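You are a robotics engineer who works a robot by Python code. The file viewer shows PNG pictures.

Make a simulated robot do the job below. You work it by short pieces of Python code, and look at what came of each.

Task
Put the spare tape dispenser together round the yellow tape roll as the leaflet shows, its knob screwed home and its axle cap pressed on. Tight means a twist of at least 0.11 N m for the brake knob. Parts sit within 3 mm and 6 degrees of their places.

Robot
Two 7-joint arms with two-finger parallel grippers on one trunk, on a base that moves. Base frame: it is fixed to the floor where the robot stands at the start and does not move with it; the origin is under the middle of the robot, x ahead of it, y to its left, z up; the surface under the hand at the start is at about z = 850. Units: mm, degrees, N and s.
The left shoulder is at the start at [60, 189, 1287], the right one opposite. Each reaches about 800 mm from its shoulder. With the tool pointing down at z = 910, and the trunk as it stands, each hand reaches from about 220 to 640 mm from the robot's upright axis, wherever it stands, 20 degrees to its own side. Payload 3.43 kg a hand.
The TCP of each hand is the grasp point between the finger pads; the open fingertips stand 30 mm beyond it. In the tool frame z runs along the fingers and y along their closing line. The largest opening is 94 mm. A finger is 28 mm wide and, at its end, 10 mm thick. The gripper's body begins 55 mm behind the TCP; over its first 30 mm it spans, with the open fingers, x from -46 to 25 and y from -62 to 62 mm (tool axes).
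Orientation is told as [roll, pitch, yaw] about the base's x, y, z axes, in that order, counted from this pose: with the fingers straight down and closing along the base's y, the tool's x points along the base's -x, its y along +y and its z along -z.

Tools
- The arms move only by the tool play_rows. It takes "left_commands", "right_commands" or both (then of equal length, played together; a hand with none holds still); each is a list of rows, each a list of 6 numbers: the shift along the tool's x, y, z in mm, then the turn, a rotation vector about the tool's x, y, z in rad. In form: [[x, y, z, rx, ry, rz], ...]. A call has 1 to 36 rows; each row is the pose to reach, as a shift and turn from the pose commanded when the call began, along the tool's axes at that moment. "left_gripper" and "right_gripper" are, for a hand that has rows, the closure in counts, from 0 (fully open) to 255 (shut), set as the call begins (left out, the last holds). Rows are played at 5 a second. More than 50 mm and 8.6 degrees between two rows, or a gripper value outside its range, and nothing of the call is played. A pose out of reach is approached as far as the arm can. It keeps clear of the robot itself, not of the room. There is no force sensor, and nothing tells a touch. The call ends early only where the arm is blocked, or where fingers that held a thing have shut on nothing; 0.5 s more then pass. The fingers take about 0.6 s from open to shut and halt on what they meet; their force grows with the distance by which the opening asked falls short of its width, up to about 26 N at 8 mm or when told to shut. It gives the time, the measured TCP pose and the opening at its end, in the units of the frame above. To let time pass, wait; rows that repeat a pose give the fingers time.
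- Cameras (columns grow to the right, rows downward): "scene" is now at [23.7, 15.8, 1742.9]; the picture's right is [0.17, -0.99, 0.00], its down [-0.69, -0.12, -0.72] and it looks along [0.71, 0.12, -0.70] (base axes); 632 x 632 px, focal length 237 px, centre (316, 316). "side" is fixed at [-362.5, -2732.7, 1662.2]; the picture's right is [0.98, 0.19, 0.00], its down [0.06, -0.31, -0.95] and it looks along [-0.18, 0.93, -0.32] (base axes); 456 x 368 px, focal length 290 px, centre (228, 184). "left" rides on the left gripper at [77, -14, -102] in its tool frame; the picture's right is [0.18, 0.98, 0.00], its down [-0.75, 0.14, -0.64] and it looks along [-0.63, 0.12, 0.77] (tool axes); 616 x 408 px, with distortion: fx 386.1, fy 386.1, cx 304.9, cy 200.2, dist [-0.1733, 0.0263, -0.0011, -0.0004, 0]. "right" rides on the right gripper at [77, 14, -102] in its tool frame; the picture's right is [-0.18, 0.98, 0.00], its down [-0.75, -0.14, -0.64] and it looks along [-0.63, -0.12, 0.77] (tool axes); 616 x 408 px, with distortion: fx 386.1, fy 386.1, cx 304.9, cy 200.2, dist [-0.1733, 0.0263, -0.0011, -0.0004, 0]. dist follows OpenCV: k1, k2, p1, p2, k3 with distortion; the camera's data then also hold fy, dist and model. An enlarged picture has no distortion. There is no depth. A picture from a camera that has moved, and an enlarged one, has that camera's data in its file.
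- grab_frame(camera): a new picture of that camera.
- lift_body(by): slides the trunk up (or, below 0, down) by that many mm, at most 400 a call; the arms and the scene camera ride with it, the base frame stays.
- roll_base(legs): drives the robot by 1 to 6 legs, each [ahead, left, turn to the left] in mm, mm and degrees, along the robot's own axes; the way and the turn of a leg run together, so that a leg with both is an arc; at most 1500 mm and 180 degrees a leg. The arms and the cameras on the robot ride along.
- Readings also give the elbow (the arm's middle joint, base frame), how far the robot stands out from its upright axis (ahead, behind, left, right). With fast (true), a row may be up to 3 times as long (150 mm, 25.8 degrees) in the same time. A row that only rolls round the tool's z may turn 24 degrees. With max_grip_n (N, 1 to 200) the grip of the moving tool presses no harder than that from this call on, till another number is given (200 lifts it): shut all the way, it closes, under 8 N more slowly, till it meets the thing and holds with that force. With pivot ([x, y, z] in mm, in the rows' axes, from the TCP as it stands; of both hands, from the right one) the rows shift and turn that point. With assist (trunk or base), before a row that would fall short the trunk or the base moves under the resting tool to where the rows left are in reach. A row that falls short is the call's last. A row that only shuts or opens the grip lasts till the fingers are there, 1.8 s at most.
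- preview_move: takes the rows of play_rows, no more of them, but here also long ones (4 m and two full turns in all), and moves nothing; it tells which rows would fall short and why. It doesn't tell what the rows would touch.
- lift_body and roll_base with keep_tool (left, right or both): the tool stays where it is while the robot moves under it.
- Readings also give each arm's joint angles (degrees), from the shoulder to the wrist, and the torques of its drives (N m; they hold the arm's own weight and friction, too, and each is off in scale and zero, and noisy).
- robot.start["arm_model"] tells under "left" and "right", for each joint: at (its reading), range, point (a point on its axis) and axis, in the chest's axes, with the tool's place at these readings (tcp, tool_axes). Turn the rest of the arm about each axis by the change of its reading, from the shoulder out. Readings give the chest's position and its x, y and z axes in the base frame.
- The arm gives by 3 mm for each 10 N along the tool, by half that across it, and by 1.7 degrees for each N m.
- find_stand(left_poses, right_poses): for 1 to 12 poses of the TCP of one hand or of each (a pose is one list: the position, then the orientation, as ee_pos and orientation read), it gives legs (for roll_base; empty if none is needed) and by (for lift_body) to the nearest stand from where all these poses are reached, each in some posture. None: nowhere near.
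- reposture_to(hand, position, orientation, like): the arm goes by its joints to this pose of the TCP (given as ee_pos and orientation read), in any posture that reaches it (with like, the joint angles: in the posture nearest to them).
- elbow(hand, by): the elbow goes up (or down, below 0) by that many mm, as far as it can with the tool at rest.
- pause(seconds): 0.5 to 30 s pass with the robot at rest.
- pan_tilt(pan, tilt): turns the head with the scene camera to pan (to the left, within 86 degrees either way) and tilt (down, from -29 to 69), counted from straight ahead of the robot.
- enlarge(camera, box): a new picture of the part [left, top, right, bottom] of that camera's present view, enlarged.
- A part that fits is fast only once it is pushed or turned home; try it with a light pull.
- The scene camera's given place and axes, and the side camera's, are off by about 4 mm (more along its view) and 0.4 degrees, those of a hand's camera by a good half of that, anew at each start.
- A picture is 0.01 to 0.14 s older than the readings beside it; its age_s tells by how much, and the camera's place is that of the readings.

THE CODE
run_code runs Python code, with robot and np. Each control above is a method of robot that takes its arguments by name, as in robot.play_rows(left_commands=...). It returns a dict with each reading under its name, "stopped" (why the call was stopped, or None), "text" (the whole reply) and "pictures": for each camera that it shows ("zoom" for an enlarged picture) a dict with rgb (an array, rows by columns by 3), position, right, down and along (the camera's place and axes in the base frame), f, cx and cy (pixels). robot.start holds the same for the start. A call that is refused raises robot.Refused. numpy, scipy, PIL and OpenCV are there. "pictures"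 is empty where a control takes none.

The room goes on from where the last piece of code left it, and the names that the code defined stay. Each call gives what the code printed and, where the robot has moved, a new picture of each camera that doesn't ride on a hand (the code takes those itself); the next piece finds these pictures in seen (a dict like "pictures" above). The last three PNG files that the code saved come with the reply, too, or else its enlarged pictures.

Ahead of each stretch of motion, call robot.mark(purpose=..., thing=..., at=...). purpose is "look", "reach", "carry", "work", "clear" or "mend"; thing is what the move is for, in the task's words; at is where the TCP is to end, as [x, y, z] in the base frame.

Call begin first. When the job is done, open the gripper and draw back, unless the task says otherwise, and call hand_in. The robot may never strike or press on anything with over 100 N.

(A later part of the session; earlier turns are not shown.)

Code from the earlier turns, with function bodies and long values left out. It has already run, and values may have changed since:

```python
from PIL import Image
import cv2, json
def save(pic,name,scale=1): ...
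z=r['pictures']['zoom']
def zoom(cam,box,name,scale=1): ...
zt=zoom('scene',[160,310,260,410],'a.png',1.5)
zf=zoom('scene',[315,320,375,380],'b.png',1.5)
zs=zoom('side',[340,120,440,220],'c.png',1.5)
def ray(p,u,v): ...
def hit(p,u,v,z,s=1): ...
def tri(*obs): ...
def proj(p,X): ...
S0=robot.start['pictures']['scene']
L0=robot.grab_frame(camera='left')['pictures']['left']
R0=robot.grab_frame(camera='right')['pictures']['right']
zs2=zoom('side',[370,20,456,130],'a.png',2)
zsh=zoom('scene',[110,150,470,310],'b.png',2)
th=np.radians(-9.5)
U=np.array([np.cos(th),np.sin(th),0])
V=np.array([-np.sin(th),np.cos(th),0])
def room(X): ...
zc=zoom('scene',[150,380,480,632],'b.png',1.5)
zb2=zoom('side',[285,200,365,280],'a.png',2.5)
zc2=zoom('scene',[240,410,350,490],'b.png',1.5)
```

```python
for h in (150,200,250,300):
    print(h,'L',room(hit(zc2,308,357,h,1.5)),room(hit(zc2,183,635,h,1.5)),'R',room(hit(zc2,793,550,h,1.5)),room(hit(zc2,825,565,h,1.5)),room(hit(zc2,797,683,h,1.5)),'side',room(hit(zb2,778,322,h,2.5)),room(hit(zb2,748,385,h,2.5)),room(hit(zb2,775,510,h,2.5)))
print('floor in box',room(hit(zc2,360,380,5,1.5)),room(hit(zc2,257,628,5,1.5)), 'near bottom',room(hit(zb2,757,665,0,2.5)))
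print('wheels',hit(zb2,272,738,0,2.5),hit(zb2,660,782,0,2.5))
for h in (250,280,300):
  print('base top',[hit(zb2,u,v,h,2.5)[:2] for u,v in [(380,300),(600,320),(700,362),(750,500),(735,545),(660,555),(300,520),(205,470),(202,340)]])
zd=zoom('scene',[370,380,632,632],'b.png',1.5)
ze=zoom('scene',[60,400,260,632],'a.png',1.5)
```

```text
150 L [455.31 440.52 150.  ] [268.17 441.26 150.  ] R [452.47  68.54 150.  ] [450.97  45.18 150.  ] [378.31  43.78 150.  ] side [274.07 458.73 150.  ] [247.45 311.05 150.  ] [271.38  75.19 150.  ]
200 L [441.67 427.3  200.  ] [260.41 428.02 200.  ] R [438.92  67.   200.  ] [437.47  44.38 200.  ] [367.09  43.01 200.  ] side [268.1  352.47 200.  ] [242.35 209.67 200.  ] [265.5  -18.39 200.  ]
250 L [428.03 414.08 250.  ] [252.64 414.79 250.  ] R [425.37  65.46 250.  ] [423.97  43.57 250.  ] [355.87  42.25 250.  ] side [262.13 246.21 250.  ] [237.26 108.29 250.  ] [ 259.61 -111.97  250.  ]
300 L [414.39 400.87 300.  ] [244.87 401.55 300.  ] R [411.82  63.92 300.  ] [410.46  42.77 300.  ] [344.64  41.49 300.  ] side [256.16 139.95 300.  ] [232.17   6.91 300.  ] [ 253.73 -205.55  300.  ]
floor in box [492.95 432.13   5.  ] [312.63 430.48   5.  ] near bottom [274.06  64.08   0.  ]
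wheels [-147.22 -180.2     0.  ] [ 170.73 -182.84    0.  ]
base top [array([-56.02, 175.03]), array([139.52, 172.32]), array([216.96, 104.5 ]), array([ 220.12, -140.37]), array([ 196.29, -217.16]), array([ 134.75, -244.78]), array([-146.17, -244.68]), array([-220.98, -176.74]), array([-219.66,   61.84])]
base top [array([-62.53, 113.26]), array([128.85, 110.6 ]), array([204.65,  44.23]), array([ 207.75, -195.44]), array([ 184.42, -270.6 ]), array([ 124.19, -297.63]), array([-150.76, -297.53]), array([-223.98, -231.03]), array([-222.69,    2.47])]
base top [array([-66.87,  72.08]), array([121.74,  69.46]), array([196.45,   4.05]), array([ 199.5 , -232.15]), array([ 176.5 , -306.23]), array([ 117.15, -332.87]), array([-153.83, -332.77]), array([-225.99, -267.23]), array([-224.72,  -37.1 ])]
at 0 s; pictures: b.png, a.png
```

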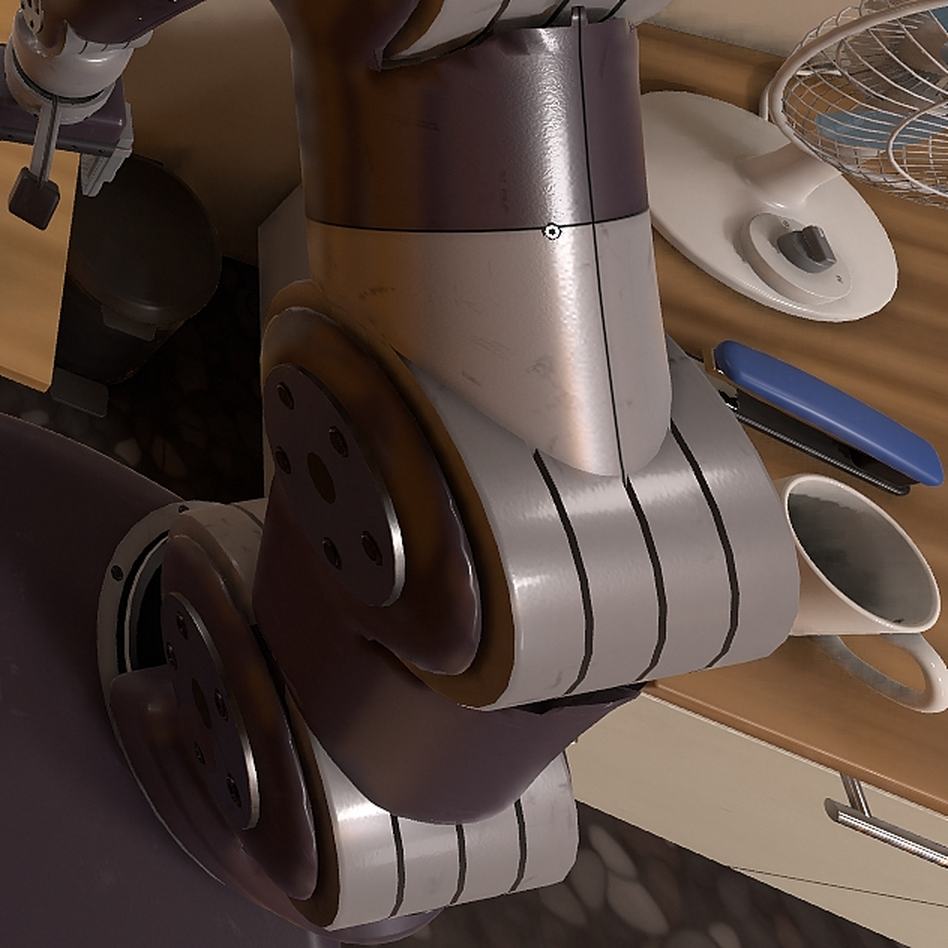

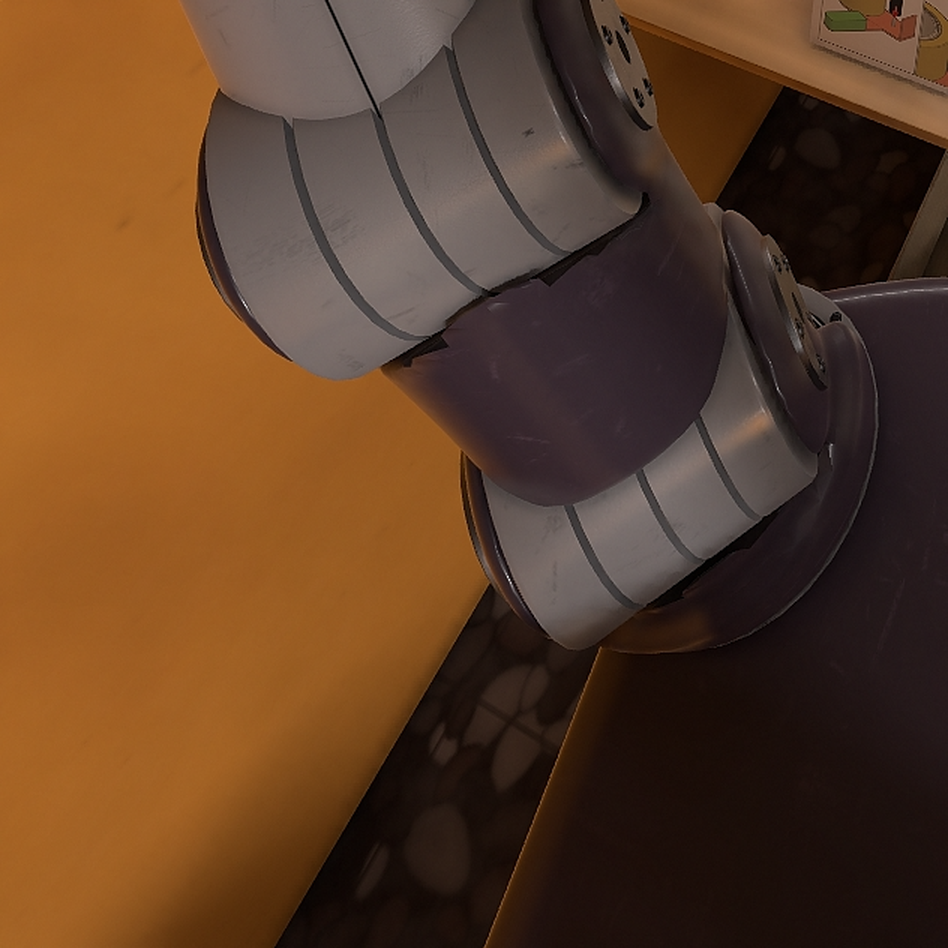

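```python
from scipy.spatial.transform import Rotation as Rot
from scipy.optimize import least_squares
zl=zoom('scene',[312,402,365,455],'t.png',1)
# leaflet plane
P=np.array([[530.9,338.7,1110.1],[457.8,-78.4,1112.7],[308.3,-53.2,848.5],[369,357.9,859.9]])
c=P.mean(0); n=np.linalg.svd(P-c)[2][2]; ex=-V; ey=np.cross(n,ex); ey*= -np.sign(ey[2])
gx,gy=np.meshgrid(np.arange(90,215,0.125),np.arange(20,145,0.125))
X=c+gx[...,None]*ex+gy[...,None]*ey
uv=proj(zl,X.reshape(-1,3)).reshape(*gx.shape,2).astype(np.float32)
Image.fromarray(cv2.remap(zl['rgb'],uv[...,0],uv[...,1],cv2.INTER_CUBIC)).save('a.png')
zbx=robot.enlarge(camera='scene',box=[240,430,293,483])['pictures']['zoom']
Image.fromarray((255*(zbx['rgb']/255.)**0.55).astype(np.uint8)).resize((948,948),Image.LANCZOS).save('b.png')
zs3=zoom('side',[345,130,421,191],'c.png',2.5)
r=robot.preview_move(right_commands=[[-200,0,0,0,0,0],[-250,0,220,0,0,0]]); print(r)
```

```text
{'stopped': None, 'text': 'every row is in reach', 'every row is in reach': '', 'pictures': {}}
at 0 s; pictures: scene, side, a.png, b.png, c.png
```

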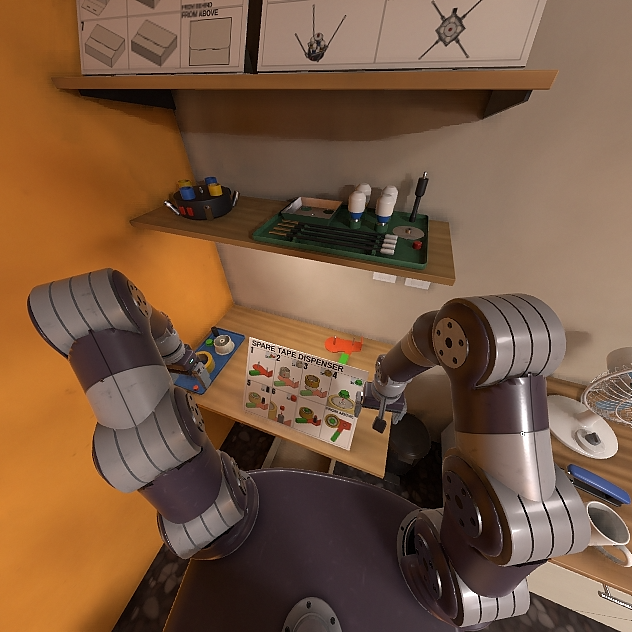

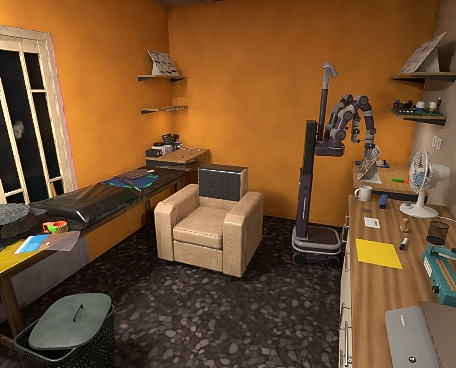

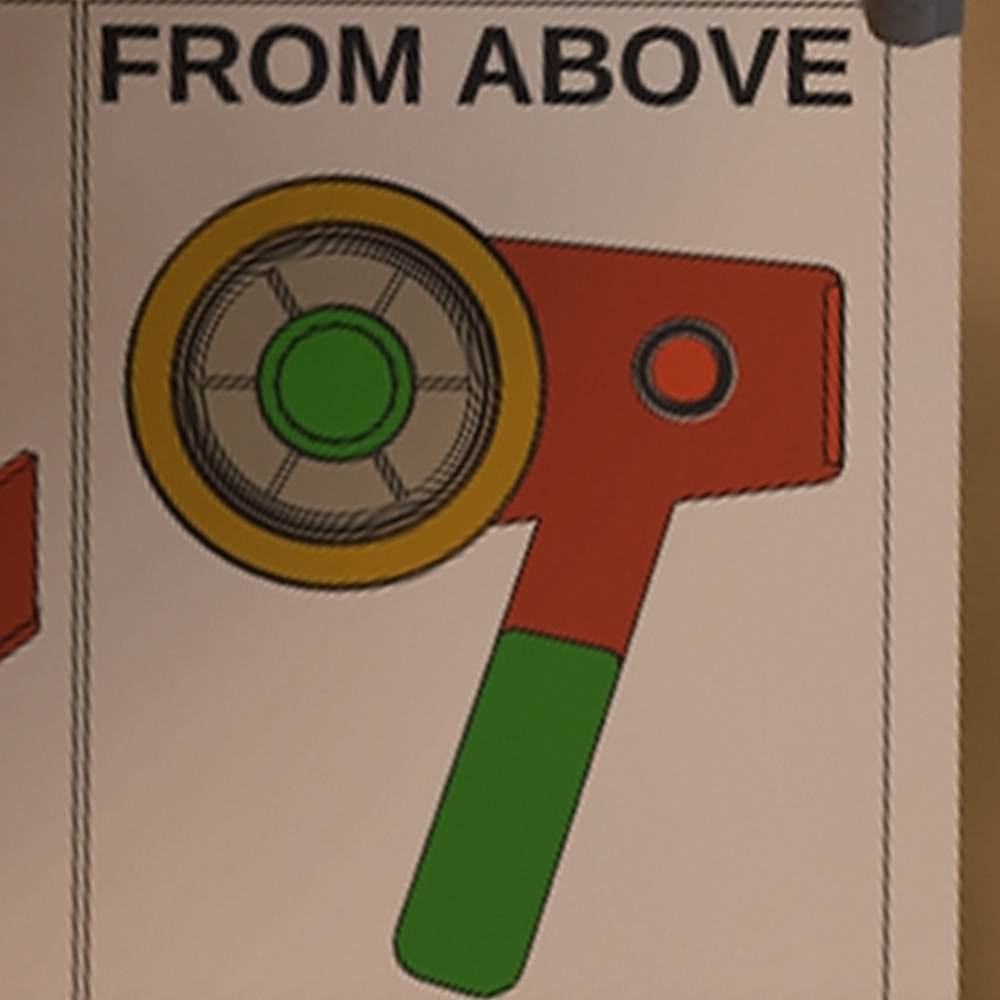

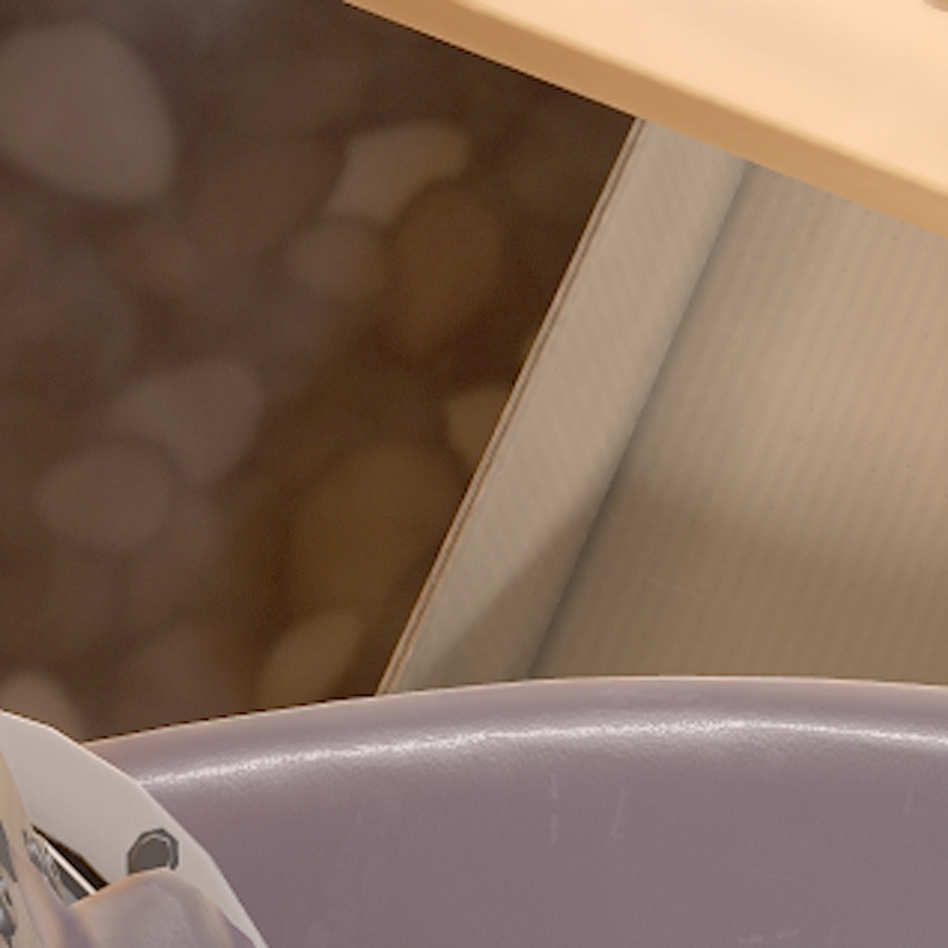

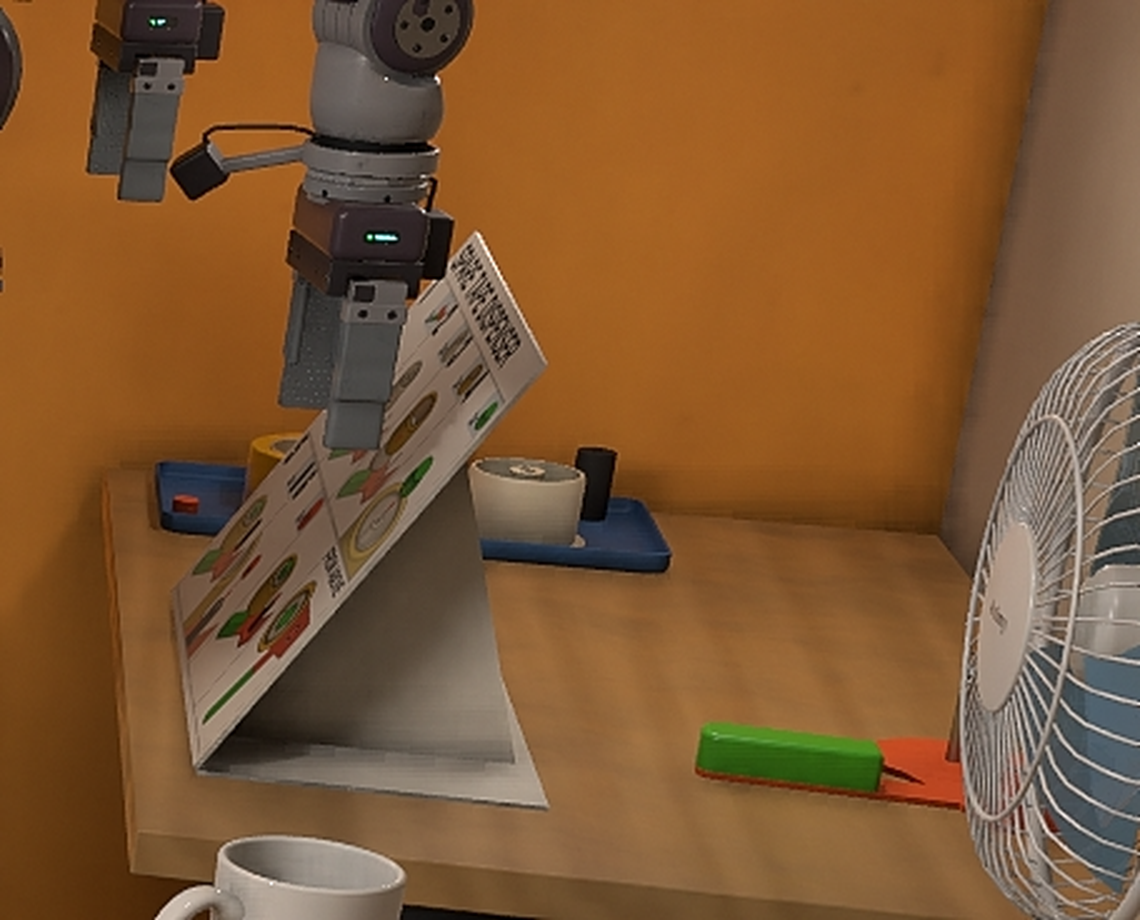

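```python
def rotcam(p,rv,dp=(0,0,0)):
    q=dict(p); R=Rot.from_rotvec(rv).as_matrix()
    for k in('right','down','along'): q[k]=R@np.array(p[k])
    q['position']=np.array(p['position'])+dp; return q
known=[(np.array([333.8,-104.8-56,1077.2]),(352,448)),(np.array([333.8,-104.8+47,1077.2]),(305,408)),(np.array([323.4,433.9-56,1118.5]),(141,201)),(np.array([323.4,433.9+47,1118.5]),(108,174))]
for X,uv in known: print(proj(zs3,X)*2.5,uv)
f=lambda a: np.concatenate([(proj(rotcam(zs3,a[0]*zs3['right']+a[1]*zs3['down']),X)[0]*2.5-uv) for X,uv in known])
s=least_squares(f,[0,0]); print(np.degrees(s.x),s.fun); srv=s.x[0]*zs3['right']+s.x[1]*zs3['down']
sc=lambda p:rotcam(p,srv)
for n_,o in [('lTL',((z,66,56,1),(sc(zs3),477,232,2.5))),('lTR',((z,606,212,1),(sc(zs3),547,365,2.5))),('lBR',((z,516,567,1),(sc(zs3),195,770,2.5))),('lBL',((z,33,386,1),(sc(zs3),172,593,2.5))),
 ('tFR',((zc,672,502,1.5),(sc(zs3),137,830,2.5))),('tFL',((L0,800,187,1.5),(sc(zs3),105,463,2.5))),('corner',((zsh,437,892,2),(sc(zs3),940,535,2.5))),
 ('foot R',((R0,520,231,1.5),(sc(zs3),548,807,2.5))),('roller',((zt,510,173,1.5),(sc(zs3),596,451,2.5))),('hub',((zt,588,291,1.5),(sc(zs3),527,469,2.5))),('cap',((zt,339,733,1.5),(sc(zs3),185,497,2.5))),
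 ('handle far R top',((zf,536,548,1.5),(sc(zs3),880,748,2.5))),
 ('shelf FR bot',((zsh,1205,827,2),(sc(zs2),526,657,2))),('shelf FL',((zsh,69,600,2),(sc(zs2),433,590,2)))]:
    X,e=tri(*o); print(n_,X,e,room(X))
print('foot L',room(hit(L0,284,266,852,1.5)))
for h in (120,150,170,200): print(h,room(hit(sc(zb2),778,322,h,2.5)),room(hit(sc(zb2),748,385,h,2.5)),room(hit(zc2,183,635,h,1.5)))
print('box bottom',room(hit(sc(zb2),757,665,0,2.5)),room(hit(sc(zb2),748,385,0,2.5)))
print('wheels',hit(sc(zb2),272,738,0,2.5),hit(sc(zb2),660,782,0,2.5))
print('handle end',room(hit(sc(zs3),697,777,850,2.5)),room(hit(sc(zs3),878,797,850,2.5)))
for u,v in [(443,521),(536,548),(360,672),(475,705)]: print(room(hit(zf,u,v,878,1.5)))
zb3=robot.enlarge(camera='side',box=[325,215,365,265])['pictures']['zoom']
Image.fromarray((255*(zb3['rgb']/255.)**0.5).astype(np.uint8)).resize((zb3['rgb'].shape[1]*3,zb3['rgb'].shape[0]*3),Image.LANCZOS).save('b.png')
```

```text
[[334.44 447.69]] (352, 448)
[[289.68 406.52]] (305, 408)
[[124.58 201.02]] (141, 201)
[[ 93.65 174.28]] (108, 174)
[ 0.01 -0.17] [-1.28  0.21  0.82 -1.   -0.75  0.28  1.24  0.52]
lTL [ 523.29  337.08 1111.66] [2.1, 2.1] [ 460.48  418.82 1111.66]
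lTR [ 452.63  -77.46 1111.05] [1.4, 1.4] [ 459.21   -1.69 1111.05]
lBR [302.99 -52.29 850.07] [1.3, 1.3] [307.47  -1.56 850.07]
lBL [373.37 361.37 850.86] [2.1, 2.1] [308.6  418.04 850.86]
tFR [ 247.41 -167.11  846.43] [1.7, 1.7] [ 271.59 -123.98  846.43]
tFL [401.92 732.23 854.34] [0.4, 0.4] [275.56 788.53 854.34]
corner [958.26 651.02 845.36] [2.5, 2.5] [837.67 800.25 845.36]
foot R [492.36 -89.68 851.65] [1.0, 1.0] [500.41  -7.18 851.65]
roller [714.75 636.77 900.65] [1.8, 1.8] [599.85 746.   900.65]
hub [647.   561.01 902.47] [1.9, 1.9] [545.53 660.11 902.47]
cap [424.92 578.05 867.08] [1.6, 1.6] [323.69 640.25 867.08]
handle far R top [686.84 -21.03 877.01] [2.0, 2.0] [680.89  92.62 877.01]
shelf FR bot [ 490.08 -209.73 1428.73] [0.2, 0.2] [ 517.97 -125.97 1428.73]
shelf FL [ 646.52  706.73 1444.65] [1.0, 1.0] [ 521.01  803.74 1444.65]
foot L [501.04 414.19 852.  ]
120 [266.59 521.65 120.  ] [239.89 371.1  120.  ] [272.83 449.21 120.  ]
150 [263.23 457.91 150.  ] [237.04 310.29 150.  ] [268.17 441.26 150.  ]
170 [260.98 415.41 170.  ] [235.15 269.74 170.  ] [265.06 435.97 170.  ]
200 [257.61 351.67 200.  ] [232.3  208.93 200.  ] [260.41 428.02 200.  ]
box bottom [264.22  63.54   0.  ] [251.28 614.35   0.  ]
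wheels [-156.26 -179.63    0.  ] [ 161.58 -181.85    0.  ]
handle end [590.37  91.21 850.  ] [685.09  85.95 850.  ]
[678.16 119.74 878.  ]
[677.68  92.43 878.  ]
[620.51 128.28 878.  ]
[620.5   95.68 878.  ]
at 0 s; pictures: b.png
```

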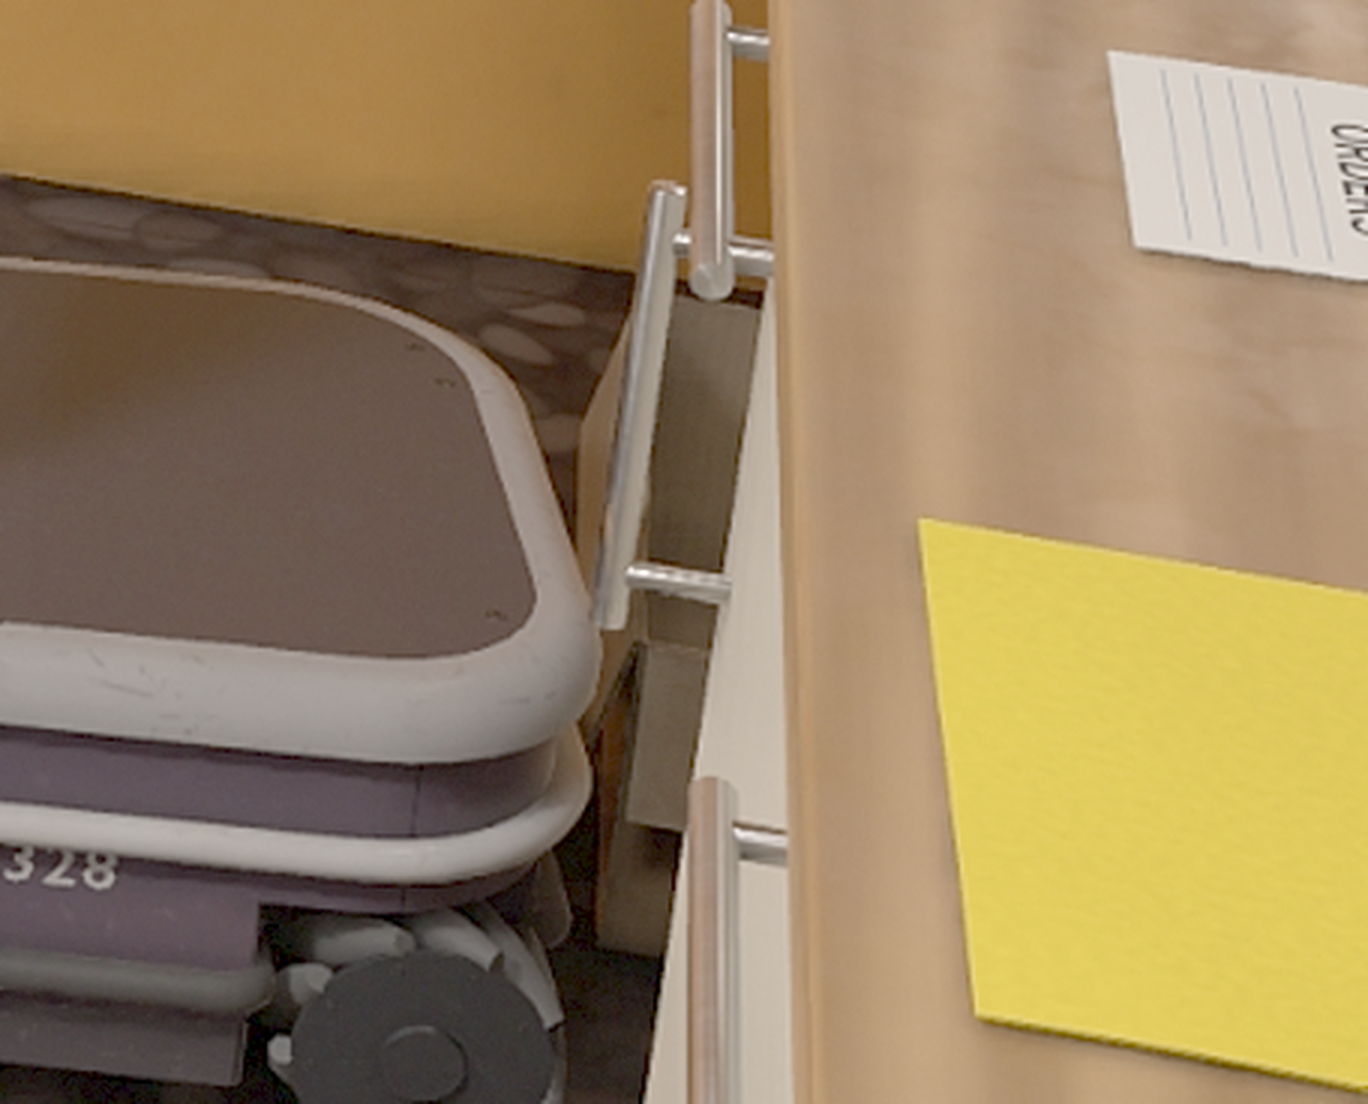

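```python
from scipy.interpolate import PchipInterpolator, CubicSpline
AM=robot.start['arm_model']; RD=np.diag([-1.,1,-1]); RW=np.stack([U,V,[0,0,1]],1)  # room->base
ST=dict(robot.start)
def upd(r,show=True):
    for k,v in r.items():
        if k!='pictures': ST[k]=v
    if show:
        print('stopped:',r.get('stopped'),'t',r.get('time_s'))
        for h in('left','right'):
            print(h,'room',room(ST[h+'_ee_pos']),'ori',ST[h+'_orientation'],'w',ST[h+'_gripper_width'],'q',ST[h+'_joint angles'],'tq',ST[h+'_joint torques'])
        b=ST['robot x, y, heading']; print('base',room([b[0],b[1],0])[:2],b[2]+9.5,'chest z',ST['chest position'][2])
    return r
def base(X): return RW@np.array(X,float)
def Rori(o): return Rot.from_euler('xyz',o,degrees=True).as_matrix()@RD
def Rroom(yaw,tilt=0): # yaw in the room, tilt>0: fingers point ahead
    return RW@Rot.from_euler('z',yaw,degrees=True).as_matrix()@Rot.from_euler('y',-tilt,degrees=True).as_matrix()@RD
def pose(h): return np.array(ST[h+'_ee_pos'],float),Rori(ST[h+'_orientation'])
def W(u,v,z,yaw,tilt=0): return base([u,v,z]),Rroom(yaw,tilt)
def fk(h,q):
    m=AM[h]; R=np.eye(3); t=np.zeros(3); pts=[];ax=[]
    for i in range(7):
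        p=np.array(m['point'][i]);a=np.array(m['axis'][i]);a=a/np.linalg.norm(a)
        pts.append(R@p+t);ax.append(R@a)
        Ri=Rot.from_rotvec(a*np.radians(q[i]-m['at'][i])).as_matrix()
        t=t+R@(p-Ri@p);R=R@Ri
    return R@np.array(m['tcp'])+t,R@np.array(m['tool_axes']).T,np.array(pts),np.array(ax)
def chest(): return np.array(ST['chest position'],float),np.array(ST['chest axes'],float).T
def chest_at(u,v,hd,z=1286.5):
    R=RW@Rot.from_euler('z',hd,degrees=True).as_matrix(); return base([u,v,z])+R@[4,1.5,0],R
def ik(h,q,p,R,ch):
    p=ch[1].T@(p-ch[0]);R=ch[1].T@R;q=np.array(q,float);lim=np.array(AM[h]['range'])
    for it in range(40):
        t,Rt,pts,ax=fk(h,q); e=np.r_[p-t,200*Rot.from_matrix(R@Rt.T).as_rotvec()]
        if np.linalg.norm(e)<0.3:break
        J=np.vstack([np.cross(ax,t-pts).T,200*ax.T])
        dq=J.T@np.linalg.solve(J@J.T+25*np.eye(6),e)
        bad=((q<=lim[:,0])&(dq<0))|((q>=lim[:,1])&(dq>0))
        if bad.any(): J[:,bad]=0; dq=J.T@np.linalg.solve(J@J.T+25*np.eye(6),e)
        q=np.clip(q+np.degrees(dq),lim[:,0],lim[:,1])
    return q,np.linalg.norm(e)
def path(wps,step=36,ang=7.0,n=None,ease=True):
    P=np.array([w[0] for w in wps]); R0_=wps[0][1]
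    Rs=Rot.from_matrix(np.array([w[1] for w in wps]))
    d=[max(np.linalg.norm(P[i+1]-P[i])/step,np.degrees((Rs[i].inv()*Rs[i+1]).magnitude())/ang,1e-3) for i in range(len(P)-1)]
    s=np.r_[0,np.cumsum(d)]
    E=np.unwrap(Rot.from_matrix(Rs.as_matrix()@RD).as_euler('xyz'),axis=0)
    f=PchipInterpolator(s,np.c_[P,E])
    if n is None: n=int(np.ceil(s[-1]))+(2 if ease else 0)
    w=np.ones(n)
    if ease and n>=4: w[0]=w[-1]=0.3; w[1]=w[-2]=0.72
    t=np.cumsum(w)/w.sum()*s[-1]; Y=f(np.minimum(t,s[-1]))
    return [(y[:3],Rot.from_euler('xyz',y[3:]).as_matrix()@RD) for y in Y]
def rows(p0,ps):
    return [list(map(float,np.r_[p0[1].T@(p-p0[0]),Rot.from_matrix(p0[1].T@R).as_rotvec()])) for p,R in ps]
def boxd(X,lo,hi):
    d=np.maximum(np.array(lo)-X,X-np.array(hi)); return np.linalg.norm(np.maximum(d,0),axis=1)+np.minimum(d.max(1),0)
def leafd(X):
    poly=np.array([[305,850],[460,1112],[463,1000],[490,850]],float); Y=X[:,[0,2]]; ds=[];ins=np.ones(len(X),bool)
    for a,b in zip(poly,np.roll(poly,-1,0)):
        t=np.clip((Y-a)@(b-a)/((b-a)@(b-a)),0,1); ds.append(np.linalg.norm(Y-a-t[:,None]*(b-a),axis=1))
    ins=np.array([cv2.pointPolygonTest(poly.astype(np.float32),(float(y[0]),float(y[1])),False)>0 for y in Y])
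    d=np.min(ds,0)*(~ins); dv=np.maximum(np.maximum(-4-X[:,1],X[:,1]-419),0); return np.hypot(d,dv)
OBS={'leaf':leafd,'shelf':lambda X:boxd(X,[518,-128,1425],[840,810,1600]),'brk':lambda X:boxd(X,[560,740,1370],[840,810,1425]),'lwall':lambda X:802-X[:,1],'bwall':lambda X:830-X[:,0],'table':lambda X:boxd(X,[271,-126,820],[840,800,850])}
def body(h,q,ch,w=94):
    t,R,pts,ax=fk(h,q); out=[]
    for a,b,r,n in[(1,2,55,'up1'),(2,3,50,'up2'),(3,5,35,'fore'),(5,6,38,'wrist')]:
        for s in np.linspace(0,1,12): out.append((pts[a]*(1-s)+pts[b]*s,r,n))
    sy=-14 if h=='left' else 14
    T=[([x,y,z_],0,'body') for x in(-46,25) for y in(-62,0,62) for z_ in(-55,-95)]+[([x,s*(w/2+12),z_],0,'fing') for x in(-14,14) for s in(-1,1) for z_ in(30,0,-30)]+[([85,sy,-110],21,'cam'),([55,sy,-118],10,'cam')]
    out+=[(t+R@np.array(p),r,n) for p,r,n in T]
    return np.array([RW.T@(ch[0]+ch[1]@o[0]) for o in out]),np.array([o[1] for o in out]),[o[2] for o in out]
def clear(h,q=None,ch=None,w=94):
    X,r,n=body(h,ST[h+'_joint angles'] if q is None else q,ch or chest(),w); res=[]
    for k,f in OBS.items():
        d=f(X)-r;i=d.argmin();res.append((int(d[i]),k,n[i]))
    return sorted(res)[:2]
def sim(h,ps,q=None,ch=None,w=94,every=1):
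    q=ST[h+'_joint angles'] if q is None else q; ch=ch or chest()
    for i,(p,R) in enumerate(ps):
        q,e=ik(h,q,p,R,ch)
        if i%every==0 or i==len(ps)-1 or e>1: print(room(p).round(),q.round(),round(e,1),clear(h,q,ch,w))
    return q
pR=path([pose('right'),(np.array([380,-189,1180.]),Rroom(9.5,18))]); qR=sim('right',pR,every=3)
pL=path([pose('left'),(np.array([370,205,1160.]),Rroom(9.5,0))]); qL=sim('left',pL,every=3)
ch1=chest_at(-3,298,0)
p2=path([W(380,109,1180,0,18),W(480,109,1178,0,25),W(565,110,1130,-2,25),W(615,110,1060,-4,17),W(616,110,970,-5,12),W(612,110,886,-5,10)])
qR=sim('right',p2,qR,ch1,60)
print()
ch2=chest_at(-3,500,0)
p3=path([W(612,312,925,-5,10),W(590,440,925,-10,10),W(520,505,915,-18,10),W(418,512,900,-20,10),W(415,512,886,-20,10)])
qR=sim('right',p3,qR,ch2,32)
```

```text
[ 351.  -54. 1113.] [-16.  15.  16. 128.  -1.  20.  17.] 0.1 [(75, 'leaf', 'fing'), (164, 'shelf', 'wrist')]
[ 391. -105. 1162.] [ -5.   6.  14. 132.  -4.  15.   8.] 0.0 [(73, 'leaf', 'fing'), (147, 'shelf', 'wrist')]
[ 406. -124. 1180.] [  0.   4.  12. 133.  -0.  13.  -0.] 0.3 [(83, 'leaf', 'fing'), (143, 'shelf', 'wrist')]
[ 251.  472. 1149.] [ 42.  18.  16. 110.   0.  36. -42.] 0.1 [(163, 'leaf', 'fing'), (238, 'shelf', 'wrist')]
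[ 283.  388. 1153.] [ 27.  12.  18. 117.   0.  34. -27.] 0.0 [(137, 'leaf', 'fing'), (206, 'shelf', 'wrist')]
[ 319.  295. 1158.] [  9.   9.  18. 119.   0.  34.  -9.] 0.0 [(109, 'leaf', 'fing'), (170, 'shelf', 'wrist')]
[ 331.  263. 1160.] [  3.  10.  18. 119.   0.  34.  -3.] 0.2 [(99, 'leaf', 'fing'), (158, 'shelf', 'wrist')]
[ 391.  109. 1180.] [  0.   5.  12. 131.  -0.  12.  -0.] 0.1 [(63, 'leaf', 'fing'), (162, 'shelf', 'wrist')]
[ 417.  109. 1180.] [  0.   8.  12. 128.  -0.  10.  -0.] 0.3 [(48, 'leaf', 'fing'), (146, 'shelf', 'wrist')]
[ 452.  109. 1179.] [  0.  12.  12. 122.  -0.   9.  -0.] 0.0 [(34, 'leaf', 'fing'), (122, 'shelf', 'wrist')]
[ 486.  109. 1177.] [  0.  17.  11. 116.  -0.  11.   0.] 0.0 [(41, 'leaf', 'fing'), (96, 'shelf', 'wrist')]
[ 518.  109. 1165.] [ -0.  24.  10. 109.  -2.  12.   2.] 0.0 [(61, 'leaf', 'fing'), (75, 'shelf', 'wrist')]
[ 549.  110. 1144.] [ -0.  31.  10. 102.  -4.  13.   5.] 0.0 [(72, 'shelf', 'fore'), (79, 'leaf', 'fing')]
[ 575.  110. 1121.] [-1. 37.  9. 95. -5. 14.  8.] 0.0 [(52, 'leaf', 'cam'), (69, 'shelf', 'fore')]
[ 601.  110. 1093.] [-1. 46.  7. 85. -4. 21.  7.] 0.0 [(37, 'leaf', 'cam'), (64, 'shelf', 'fore')]
[ 615.  110. 1062.] [-1. 55.  5. 77. -3. 26.  7.] 0.0 [(30, 'leaf', 'cam'), (72, 'shelf', 'fore')]
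[ 616.  110. 1028.] [-1. 60.  5. 73. -3. 28.  7.] 0.0 [(25, 'leaf', 'cam'), (87, 'shelf', 'fore')]
[616. 110. 992.] [-0. 66.  4. 68. -3. 29.  8.] 0.0 [(28, 'leaf', 'cam'), (105, 'shelf', 'fore')]
[616. 110. 957.] [-0. 72.  4. 64. -2. 29.  7.] 0.0 [(29, 'leaf', 'cam'), (74, 'table', 'fing')]
[614. 110. 922.] [-0. 78.  4. 59. -2. 29.  7.] 0.0 [(28, 'leaf', 'cam'), (39, 'table', 'fing')]
[613. 110. 897.] [-0. 83.  3. 55. -2. 29.  7.] 0.0 [(14, 'table', 'fing'), (24, 'leaf', 'cam')]
[612. 110. 886.] [-0. 85.  3. 53. -2. 29.  7.] 0.2 [(4, 'table', 'fing'), (22, 'leaf', 'cam')]

[610. 323. 925.] [-2. 77.  4. 60. -2. 29.  9.] 0.0 [(25, 'leaf', 'cam'), (43, 'table', 'fing')]
[606. 350. 925.] [-5. 76.  4. 61. -4. 29. 14.] 0.0 [(21, 'leaf', 'cam'), (43, 'table', 'fing')]
[600. 384. 925.] [-9. 76.  5. 61. -6. 29. 20.] 0.0 [(15, 'leaf', 'cam'), (43, 'table', 'fing')]
[594. 416. 925.] [-12.  76.   5.  61.  -7.  29.  27.] 0.0 [(20, 'leaf', 'cam'), (43, 'table', 'fing')]
[588. 447. 925.] [-16.  76.   5.  60.  -9.  30.  34.] 0.0 [(42, 'table', 'fing'), (44, 'leaf', 'cam')]
[568. 475. 922.] [-20.  75.   6.  63. -12.  29.  43.] 0.0 [(40, 'table', 'fing'), (47, 'leaf', 'fore')]
[537. 498. 918.] [-24.  71.   9.  68. -16.  25.  54.] 0.0 [(34, 'leaf', 'body'), (35, 'table', 'fing')]
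[507. 508. 913.] [-27.  68.  13.  73. -20.  21.  63.] 0.0 [(31, 'table', 'fing'), (40, 'leaf', 'body')]
[466. 511. 910.] [-30.  62.  19.  79. -29.  16.  77.] 0.1 [(24, 'leaf', 'body'), (28, 'table', 'fing')]
[430. 512. 905.] [-32.  56.  27.  81. -41.  12.  92.] 0.1 [(22, 'leaf', 'body'), (23, 'table', 'fing')]
[417. 512. 898.] [-33.  54.  32.  79. -46.  11.  98.] 0.0 [(15, 'table', 'fing'), (22, 'leaf', 'body')]
[415. 512. 886.] [-33.  56.  34.  77. -48.  11. 100.] 0.2 [(4, 'table', 'fing'), (22, 'leaf', 'body')]
at 0 s; pictures: none, as the robot has not moved
```

```python
ch3=chest_at(3,500,-15)
q=sim('right',[W(415,515,886,-20,10)],qR,ch3,32)
q=sim('right',path([W(415,515,886,-20,10),W(408,517,886,-20,45)]),q,ch3,40)
XR,rR,nR=body('right',q,ch3,32)
cam=np.array([30,510,1743.])
for T in([555,545,915],[554,457,915],[555,545,960]):
    d=np.array(T)-cam;d/=np.linalg.norm(d);Y=XR-cam;dd=np.linalg.norm(Y-np.outer(Y@d,d),axis=1)-rR;print('view clearance',dd.min().round(),nR[dd.argmin()])
for n_,w in [('hub',W(545,660,905,-50)),('hubup',W(545,660,1000,-50)),('spindle up',W(555,545,1000,-50)),('spindle',W(555,545,910,-80)),('roll',W(430,640,920,0)),('roller',W(600,746,905,-15)),('axle',W(554,457,910,-70)),('axleup',W(554,457,1000,-70)),('cap',W(324,640,886,-70))]:
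    ql,e=ik('left',qL,*w,ch3); XL,rL,nL=body('left',ql,ch3)
    D=np.linalg.norm(XL[:,None]-XR[None],axis=2)-rL[:,None]-rR[None]; i,j=np.unravel_index(D.argmin(),D.shape)
    T=room(w[0])-[0,0,60];d=T-cam;d/=np.linalg.norm(d);Y=XL-cam;dd=(np.linalg.norm(Y-np.outer(Y@d,d),axis=1)-rL)[:48]
    print(n_,ql.round(),round(e,1),clear('left',ql,ch3),'arm-arm',D.min().round(),nL[i],nR[j],'view',dd.min().round())
```

```text
[415. 515. 886.] [-47.  68.  14.  78. -32.  15.  82.] 0.0 [(4, 'table', 'fing'), (25, 'leaf', 'body')]
[415. 515. 886.] [-47.  67.  17.  77. -39.  15.  90.] 0.0 [(3, 'table', 'fing'), (26, 'leaf', 'body')]
[414. 515. 886.] [-49.  62.  26.  73. -57.  15. 108.] 0.0 [(3, 'table', 'fing'), (28, 'leaf', 'body')]
[413. 516. 886.] [-51.  57.  39.  66. -73.  19. 126.] 0.2 [(2, 'table', 'fing'), (30, 'leaf', 'body')]
[412. 516. 886.] [-54.  54.  48.  60. -83.  23. 137.] 0.1 [(2, 'table', 'fing'), (33, 'leaf', 'body')]
[410. 516. 886.] [-56.  53.  54.  55. -89.  29. 146.] 0.1 [(3, 'table', 'fing'), (36, 'leaf', 'body')]
[409. 517. 886.] [-59.  53.  58.  51. -94.  34. 152.] 0.0 [(3, 'table', 'fing'), (39, 'leaf', 'body')]
[408. 517. 886.] [-60.  54.  60.  49. -96.  39. 155.] 0.0 [(4, 'table', 'fing'), (41, 'leaf', 'body')]
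[408. 517. 886.] [-61.  55.  60.  48. -97.  40. 156.] 0.2 [(4, 'table', 'fing'), (41, 'leaf', 'body')]
view clearance 66.0 up2
view clearance 58.0 up2
view clearance 78.0 up2
hub [ 14.  62.  20.  77.   0.  21. -49.] 0.0 [(25, 'table', 'fing'), (64, 'lwall', 'cam')] arm-arm 79.0 up1 up2 view 34.0
hubup [ 14.  47.  19.  86.   0.  28. -49.] 0.2 [(64, 'lwall', 'cam'), (69, 'shelf', 'fore')] arm-arm 84.0 up1 up2 view 38.0
spindle up [ -0.  51.  17.  80.   0.  33. -35.] 0.2 [(74, 'shelf', 'fore'), (80, 'lwall', 'up1')] arm-arm 68.0 up1 up2 view 46.0
spindle [ -0.  65.  17.  71.   0.  27. -65.] 0.0 [(30, 'table', 'fing'), (76, 'leaf', 'body')] arm-arm 50.0 fing fing view 45.0
roll [ 10.  47.  32. 100.   0.   1.   4.] 0.1 [(39, 'table', 'fing'), (80, 'lwall', 'up1')] arm-arm 11.0 fing body view 38.0
roller [ 24.  73.  12.  61.   0.  34. -24.] 0.2 [(-10, 'lwall', 'body'), (25, 'table', 'fing')] arm-arm 86.0 up1 up2 view 23.0
axle [-10.  71.  13.  63.   0.  33. -45.] 0.1 [(19, 'leaf', 'fing'), (30, 'table', 'fing')] arm-arm 34.0 up1 up2 view 43.0
axleup [-10.  57.  13.  72.   0.  38. -45.] 0.0 [(34, 'leaf', 'fing'), (80, 'lwall', 'up1')] arm-arm 50.0 up1 up2 view 46.0
cap [  8.  45.  48. 106.  -0. -19. -63.] 0.0 [(5, 'table', 'fing'), (65, 'lwall', 'cam')] arm-arm -5.0 body wrist view 26.0
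at 0 s; pictures: none, as the robot has not moved
```

```python
def cnt(w): return int(round(255*(1-w/94)))
def lst(p): return [round(float(x),1) for x in p]
def leg(u,v,hd,frm=None):
    if frm is None:
        b=ST['robot x, y, heading']; r_=room([b[0],b[1],0]); frm=(r_[0],r_[1],b[2]+9.5)
    a=np.radians(hd-frm[2]); m=np.radians(frm[2])+a/2; d=np.array([u-frm[0],v-frm[1]])
    k=1 if abs(a)<1e-6 else (a/2)/np.sin(a/2)
    return [float(k*(d[0]*np.cos(m)+d[1]*np.sin(m))),float(k*(-d[0]*np.sin(m)+d[1]*np.cos(m))),float(np.degrees(a))]
robot.mark(purpose='reach',thing='dispenser frame (handle)',at=lst(base([615,110,888])))
pR=path([pose('right'),(np.array([380,-189,1182.]),Rroom(9.5,18))],n=9)
pL=path([pose('left'),(np.array([370,195,1160.]),Rroom(9.5,0))],n=9)
upd(robot.play_rows(left_commands=rows(pose('left'),pL),right_commands=rows(pose('right'),pR),right_gripper=cnt(60)))
legs=[leg(-6,110,0),leg(-4,298,0,(-6,110,0))]; print(legs)
r=upd(robot.roll_base(legs=legs)); print(r['text'])
```

```text
stopped: None t 2.9
left room [ 331.81  251.72 1160.4 ] ori [0.0, -0.1, 0.0] w 93.9 q [0.8, 8.4, 18.5, 118.8, 0.1, 34.3, -1.0] tq [-0.27, -7.87, -8.0, -4.4, 0.11, 0.0, -0.03]
right room [ 405.41 -126.93 1181.1 ] ori [0.3, -18.2, -0.1] w 60.1 q [0.9, 2.4, 12.9, 133.1, 1.6, 13.3, -2.2] tq [0.11, -5.97, -6.12, -2.76, 0.11, -0.48, 0.01]
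base [-2.89 -0.28] 9.5 chest z 1286.2
[[6.043031254030654, 110.28617334953744, -9.5], [2.0, 188.0, 0.0]]
stopped: None t 5.7
left room [ 366.57  491.74 1160.8 ] ori [-0.2, 0.1, -9.5] w 93.9 q [1.0, 8.4, 18.4, 118.8, 0.2, 34.4, -1.1] tq [-0.01, -7.98, -8.31, -4.87, 0.17, -0.05, -0.06]
right room [ 375.88  107.11 1183.5 ] ori [0.0, -18.1, -9.8] w 60.1 q [0.8, 2.3, 12.8, 133.2, 1.5, 13.4, -1.9] tq [0.1, -5.7, -6.25, -2.9, 0.0, -0.47, 0.05]
base [ -0.98 295.49] 0.09999999999999964 chest z 1286.4
time_s: 5.7
left_ee_pos: [442.7, 424.5, 1160.8]
left_orientation: [-0.2, 0.1, -9.5]
left_gripper_width: 93.9
left_joint angles: [1.0, 8.4, 18.4, 118.8, 0.2, 34.4, -1.1]
left_joint torques: [-0.01, -7.98, -8.31, -4.87, 0.17, -0.05, -0.06]
left_elbow: [262.6, 451.3, 1570.7]
right_ee_pos: [388.4, 43.6, 1183.5]
right_orientation: [0.0, -18.1, -9.8]
right_gripper_width: 60.1
right_joint angles: [0.8, 2.3, 12.8, 133.2, 1.5, 13.4, -1.9]
right_joint torques: [0.1, -5.7, -6.25, -2.9, 0.0, -0.47, 0.05]
right_elbow: [153.5, 84.6, 1590.2]
trunk travel left (down, up): [-859.0, 131.0]
robot x, y, heading: [47.8, 291.6, -9.4]
stands out: [414.0, 243.0, 257.0, 260.0]
chest position: [49.3, 294.0, 1286.4]
chest axes: [[0.9862, -0.1654, -0.0009], [0.1654, 0.9862, -0.0015], [0.0012, 0.0013, 1.0]]
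head pan, tilt: [9.8, 44.0]
at 6 s; pictures: scene, side
```

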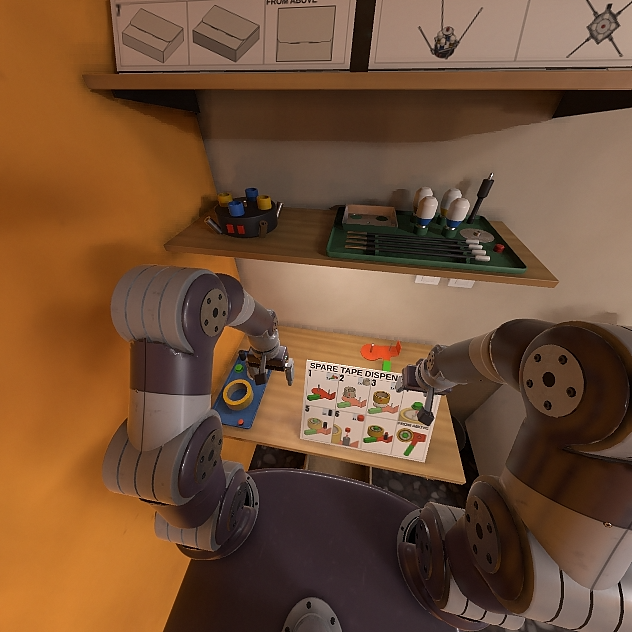

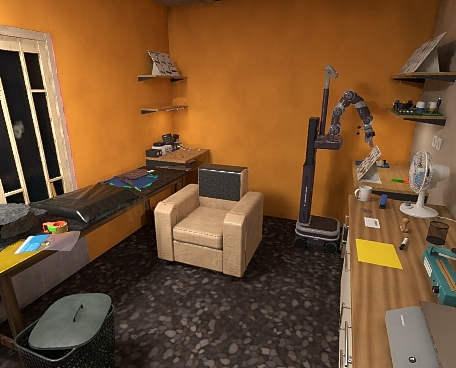

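```python
S1=seen['scene']
zf1=zoom('scene',[352,322,412,382],'a.png',1.5)
zt1=zoom('scene',[195,340,290,435],'b.png',1.5)
L1=robot.grab_frame(camera='left')['pictures']['left']; save(L1,'c.png',1.5)
p2=path([pose('right'),W(480,109,1180,0,25),W(565,110,1135,-2,24),W(616,110,1065,-4,15),W(618,110,975,-5,10)])
q=sim('right',p2,w=60)
print(robot.preview_move(right_commands=rows(pose('right'),p2+[W(616,110,887,-5,9)]))['text'])
```

```text
[ 387.  107. 1183.] [  0.   4.  13. 132.   0.  13.  -0.] 0.2 [(69, 'leaf', 'fing'), (165, 'shelf', 'wrist')]
[ 412.  108. 1183.] [  0.   7.  13. 128.   0.  11.   0.] 0.0 [(53, 'leaf', 'fing'), (149, 'shelf', 'wrist')]
[ 446.  108. 1182.] [ -0.  11.  12. 123.  -0.  10.   0.] 0.0 [(39, 'leaf', 'fing'), (126, 'shelf', 'wrist')]
[ 479.  109. 1180.] [ -0.  16.  11. 117.  -0.  11.   0.] 0.0 [(39, 'leaf', 'fing'), (100, 'shelf', 'wrist')]
[ 511.  109. 1171.] [ -0.  22.  10. 110.  -1.  13.   2.] 0.0 [(57, 'leaf', 'fing'), (77, 'shelf', 'wrist')]
[ 542.  110. 1153.] [ -1.  29.  10. 103.  -3.  14.   4.] 0.0 [(67, 'shelf', 'wrist'), (77, 'leaf', 'fing')]
[ 569.  110. 1132.] [-1. 35.  9. 96. -4. 16.  6.] 0.0 [(64, 'shelf', 'fore'), (66, 'leaf', 'cam')]
[ 595.  110. 1107.] [-1. 44.  7. 86. -3. 22.  7.] 0.0 [(48, 'leaf', 'cam'), (59, 'shelf', 'fore')]
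[ 614.  110. 1077.] [-1. 53.  4. 77. -2. 30.  6.] 0.0 [(42, 'leaf', 'cam'), (62, 'shelf', 'fore')]
[ 617.  110. 1046.] [-1. 59.  4. 72. -2. 32.  7.] 0.0 [(32, 'leaf', 'cam'), (77, 'shelf', 'fore')]
[ 618.  110. 1012.] [-1. 65.  3. 67. -2. 33.  7.] 0.0 [(32, 'leaf', 'cam'), (95, 'shelf', 'fore')]
[618. 110. 986.] [-1. 69.  3. 64. -2. 34.  7.] 0.0 [(34, 'leaf', 'cam'), (104, 'table', 'fing')]
[618. 110. 975.] [-1. 71.  3. 62. -2. 34.  7.] 0.2 [(34, 'leaf', 'cam'), (93, 'table', 'fing')]
every row is in reach
at 6 s; pictures: scene, side, a.png, b.png, c.png
```

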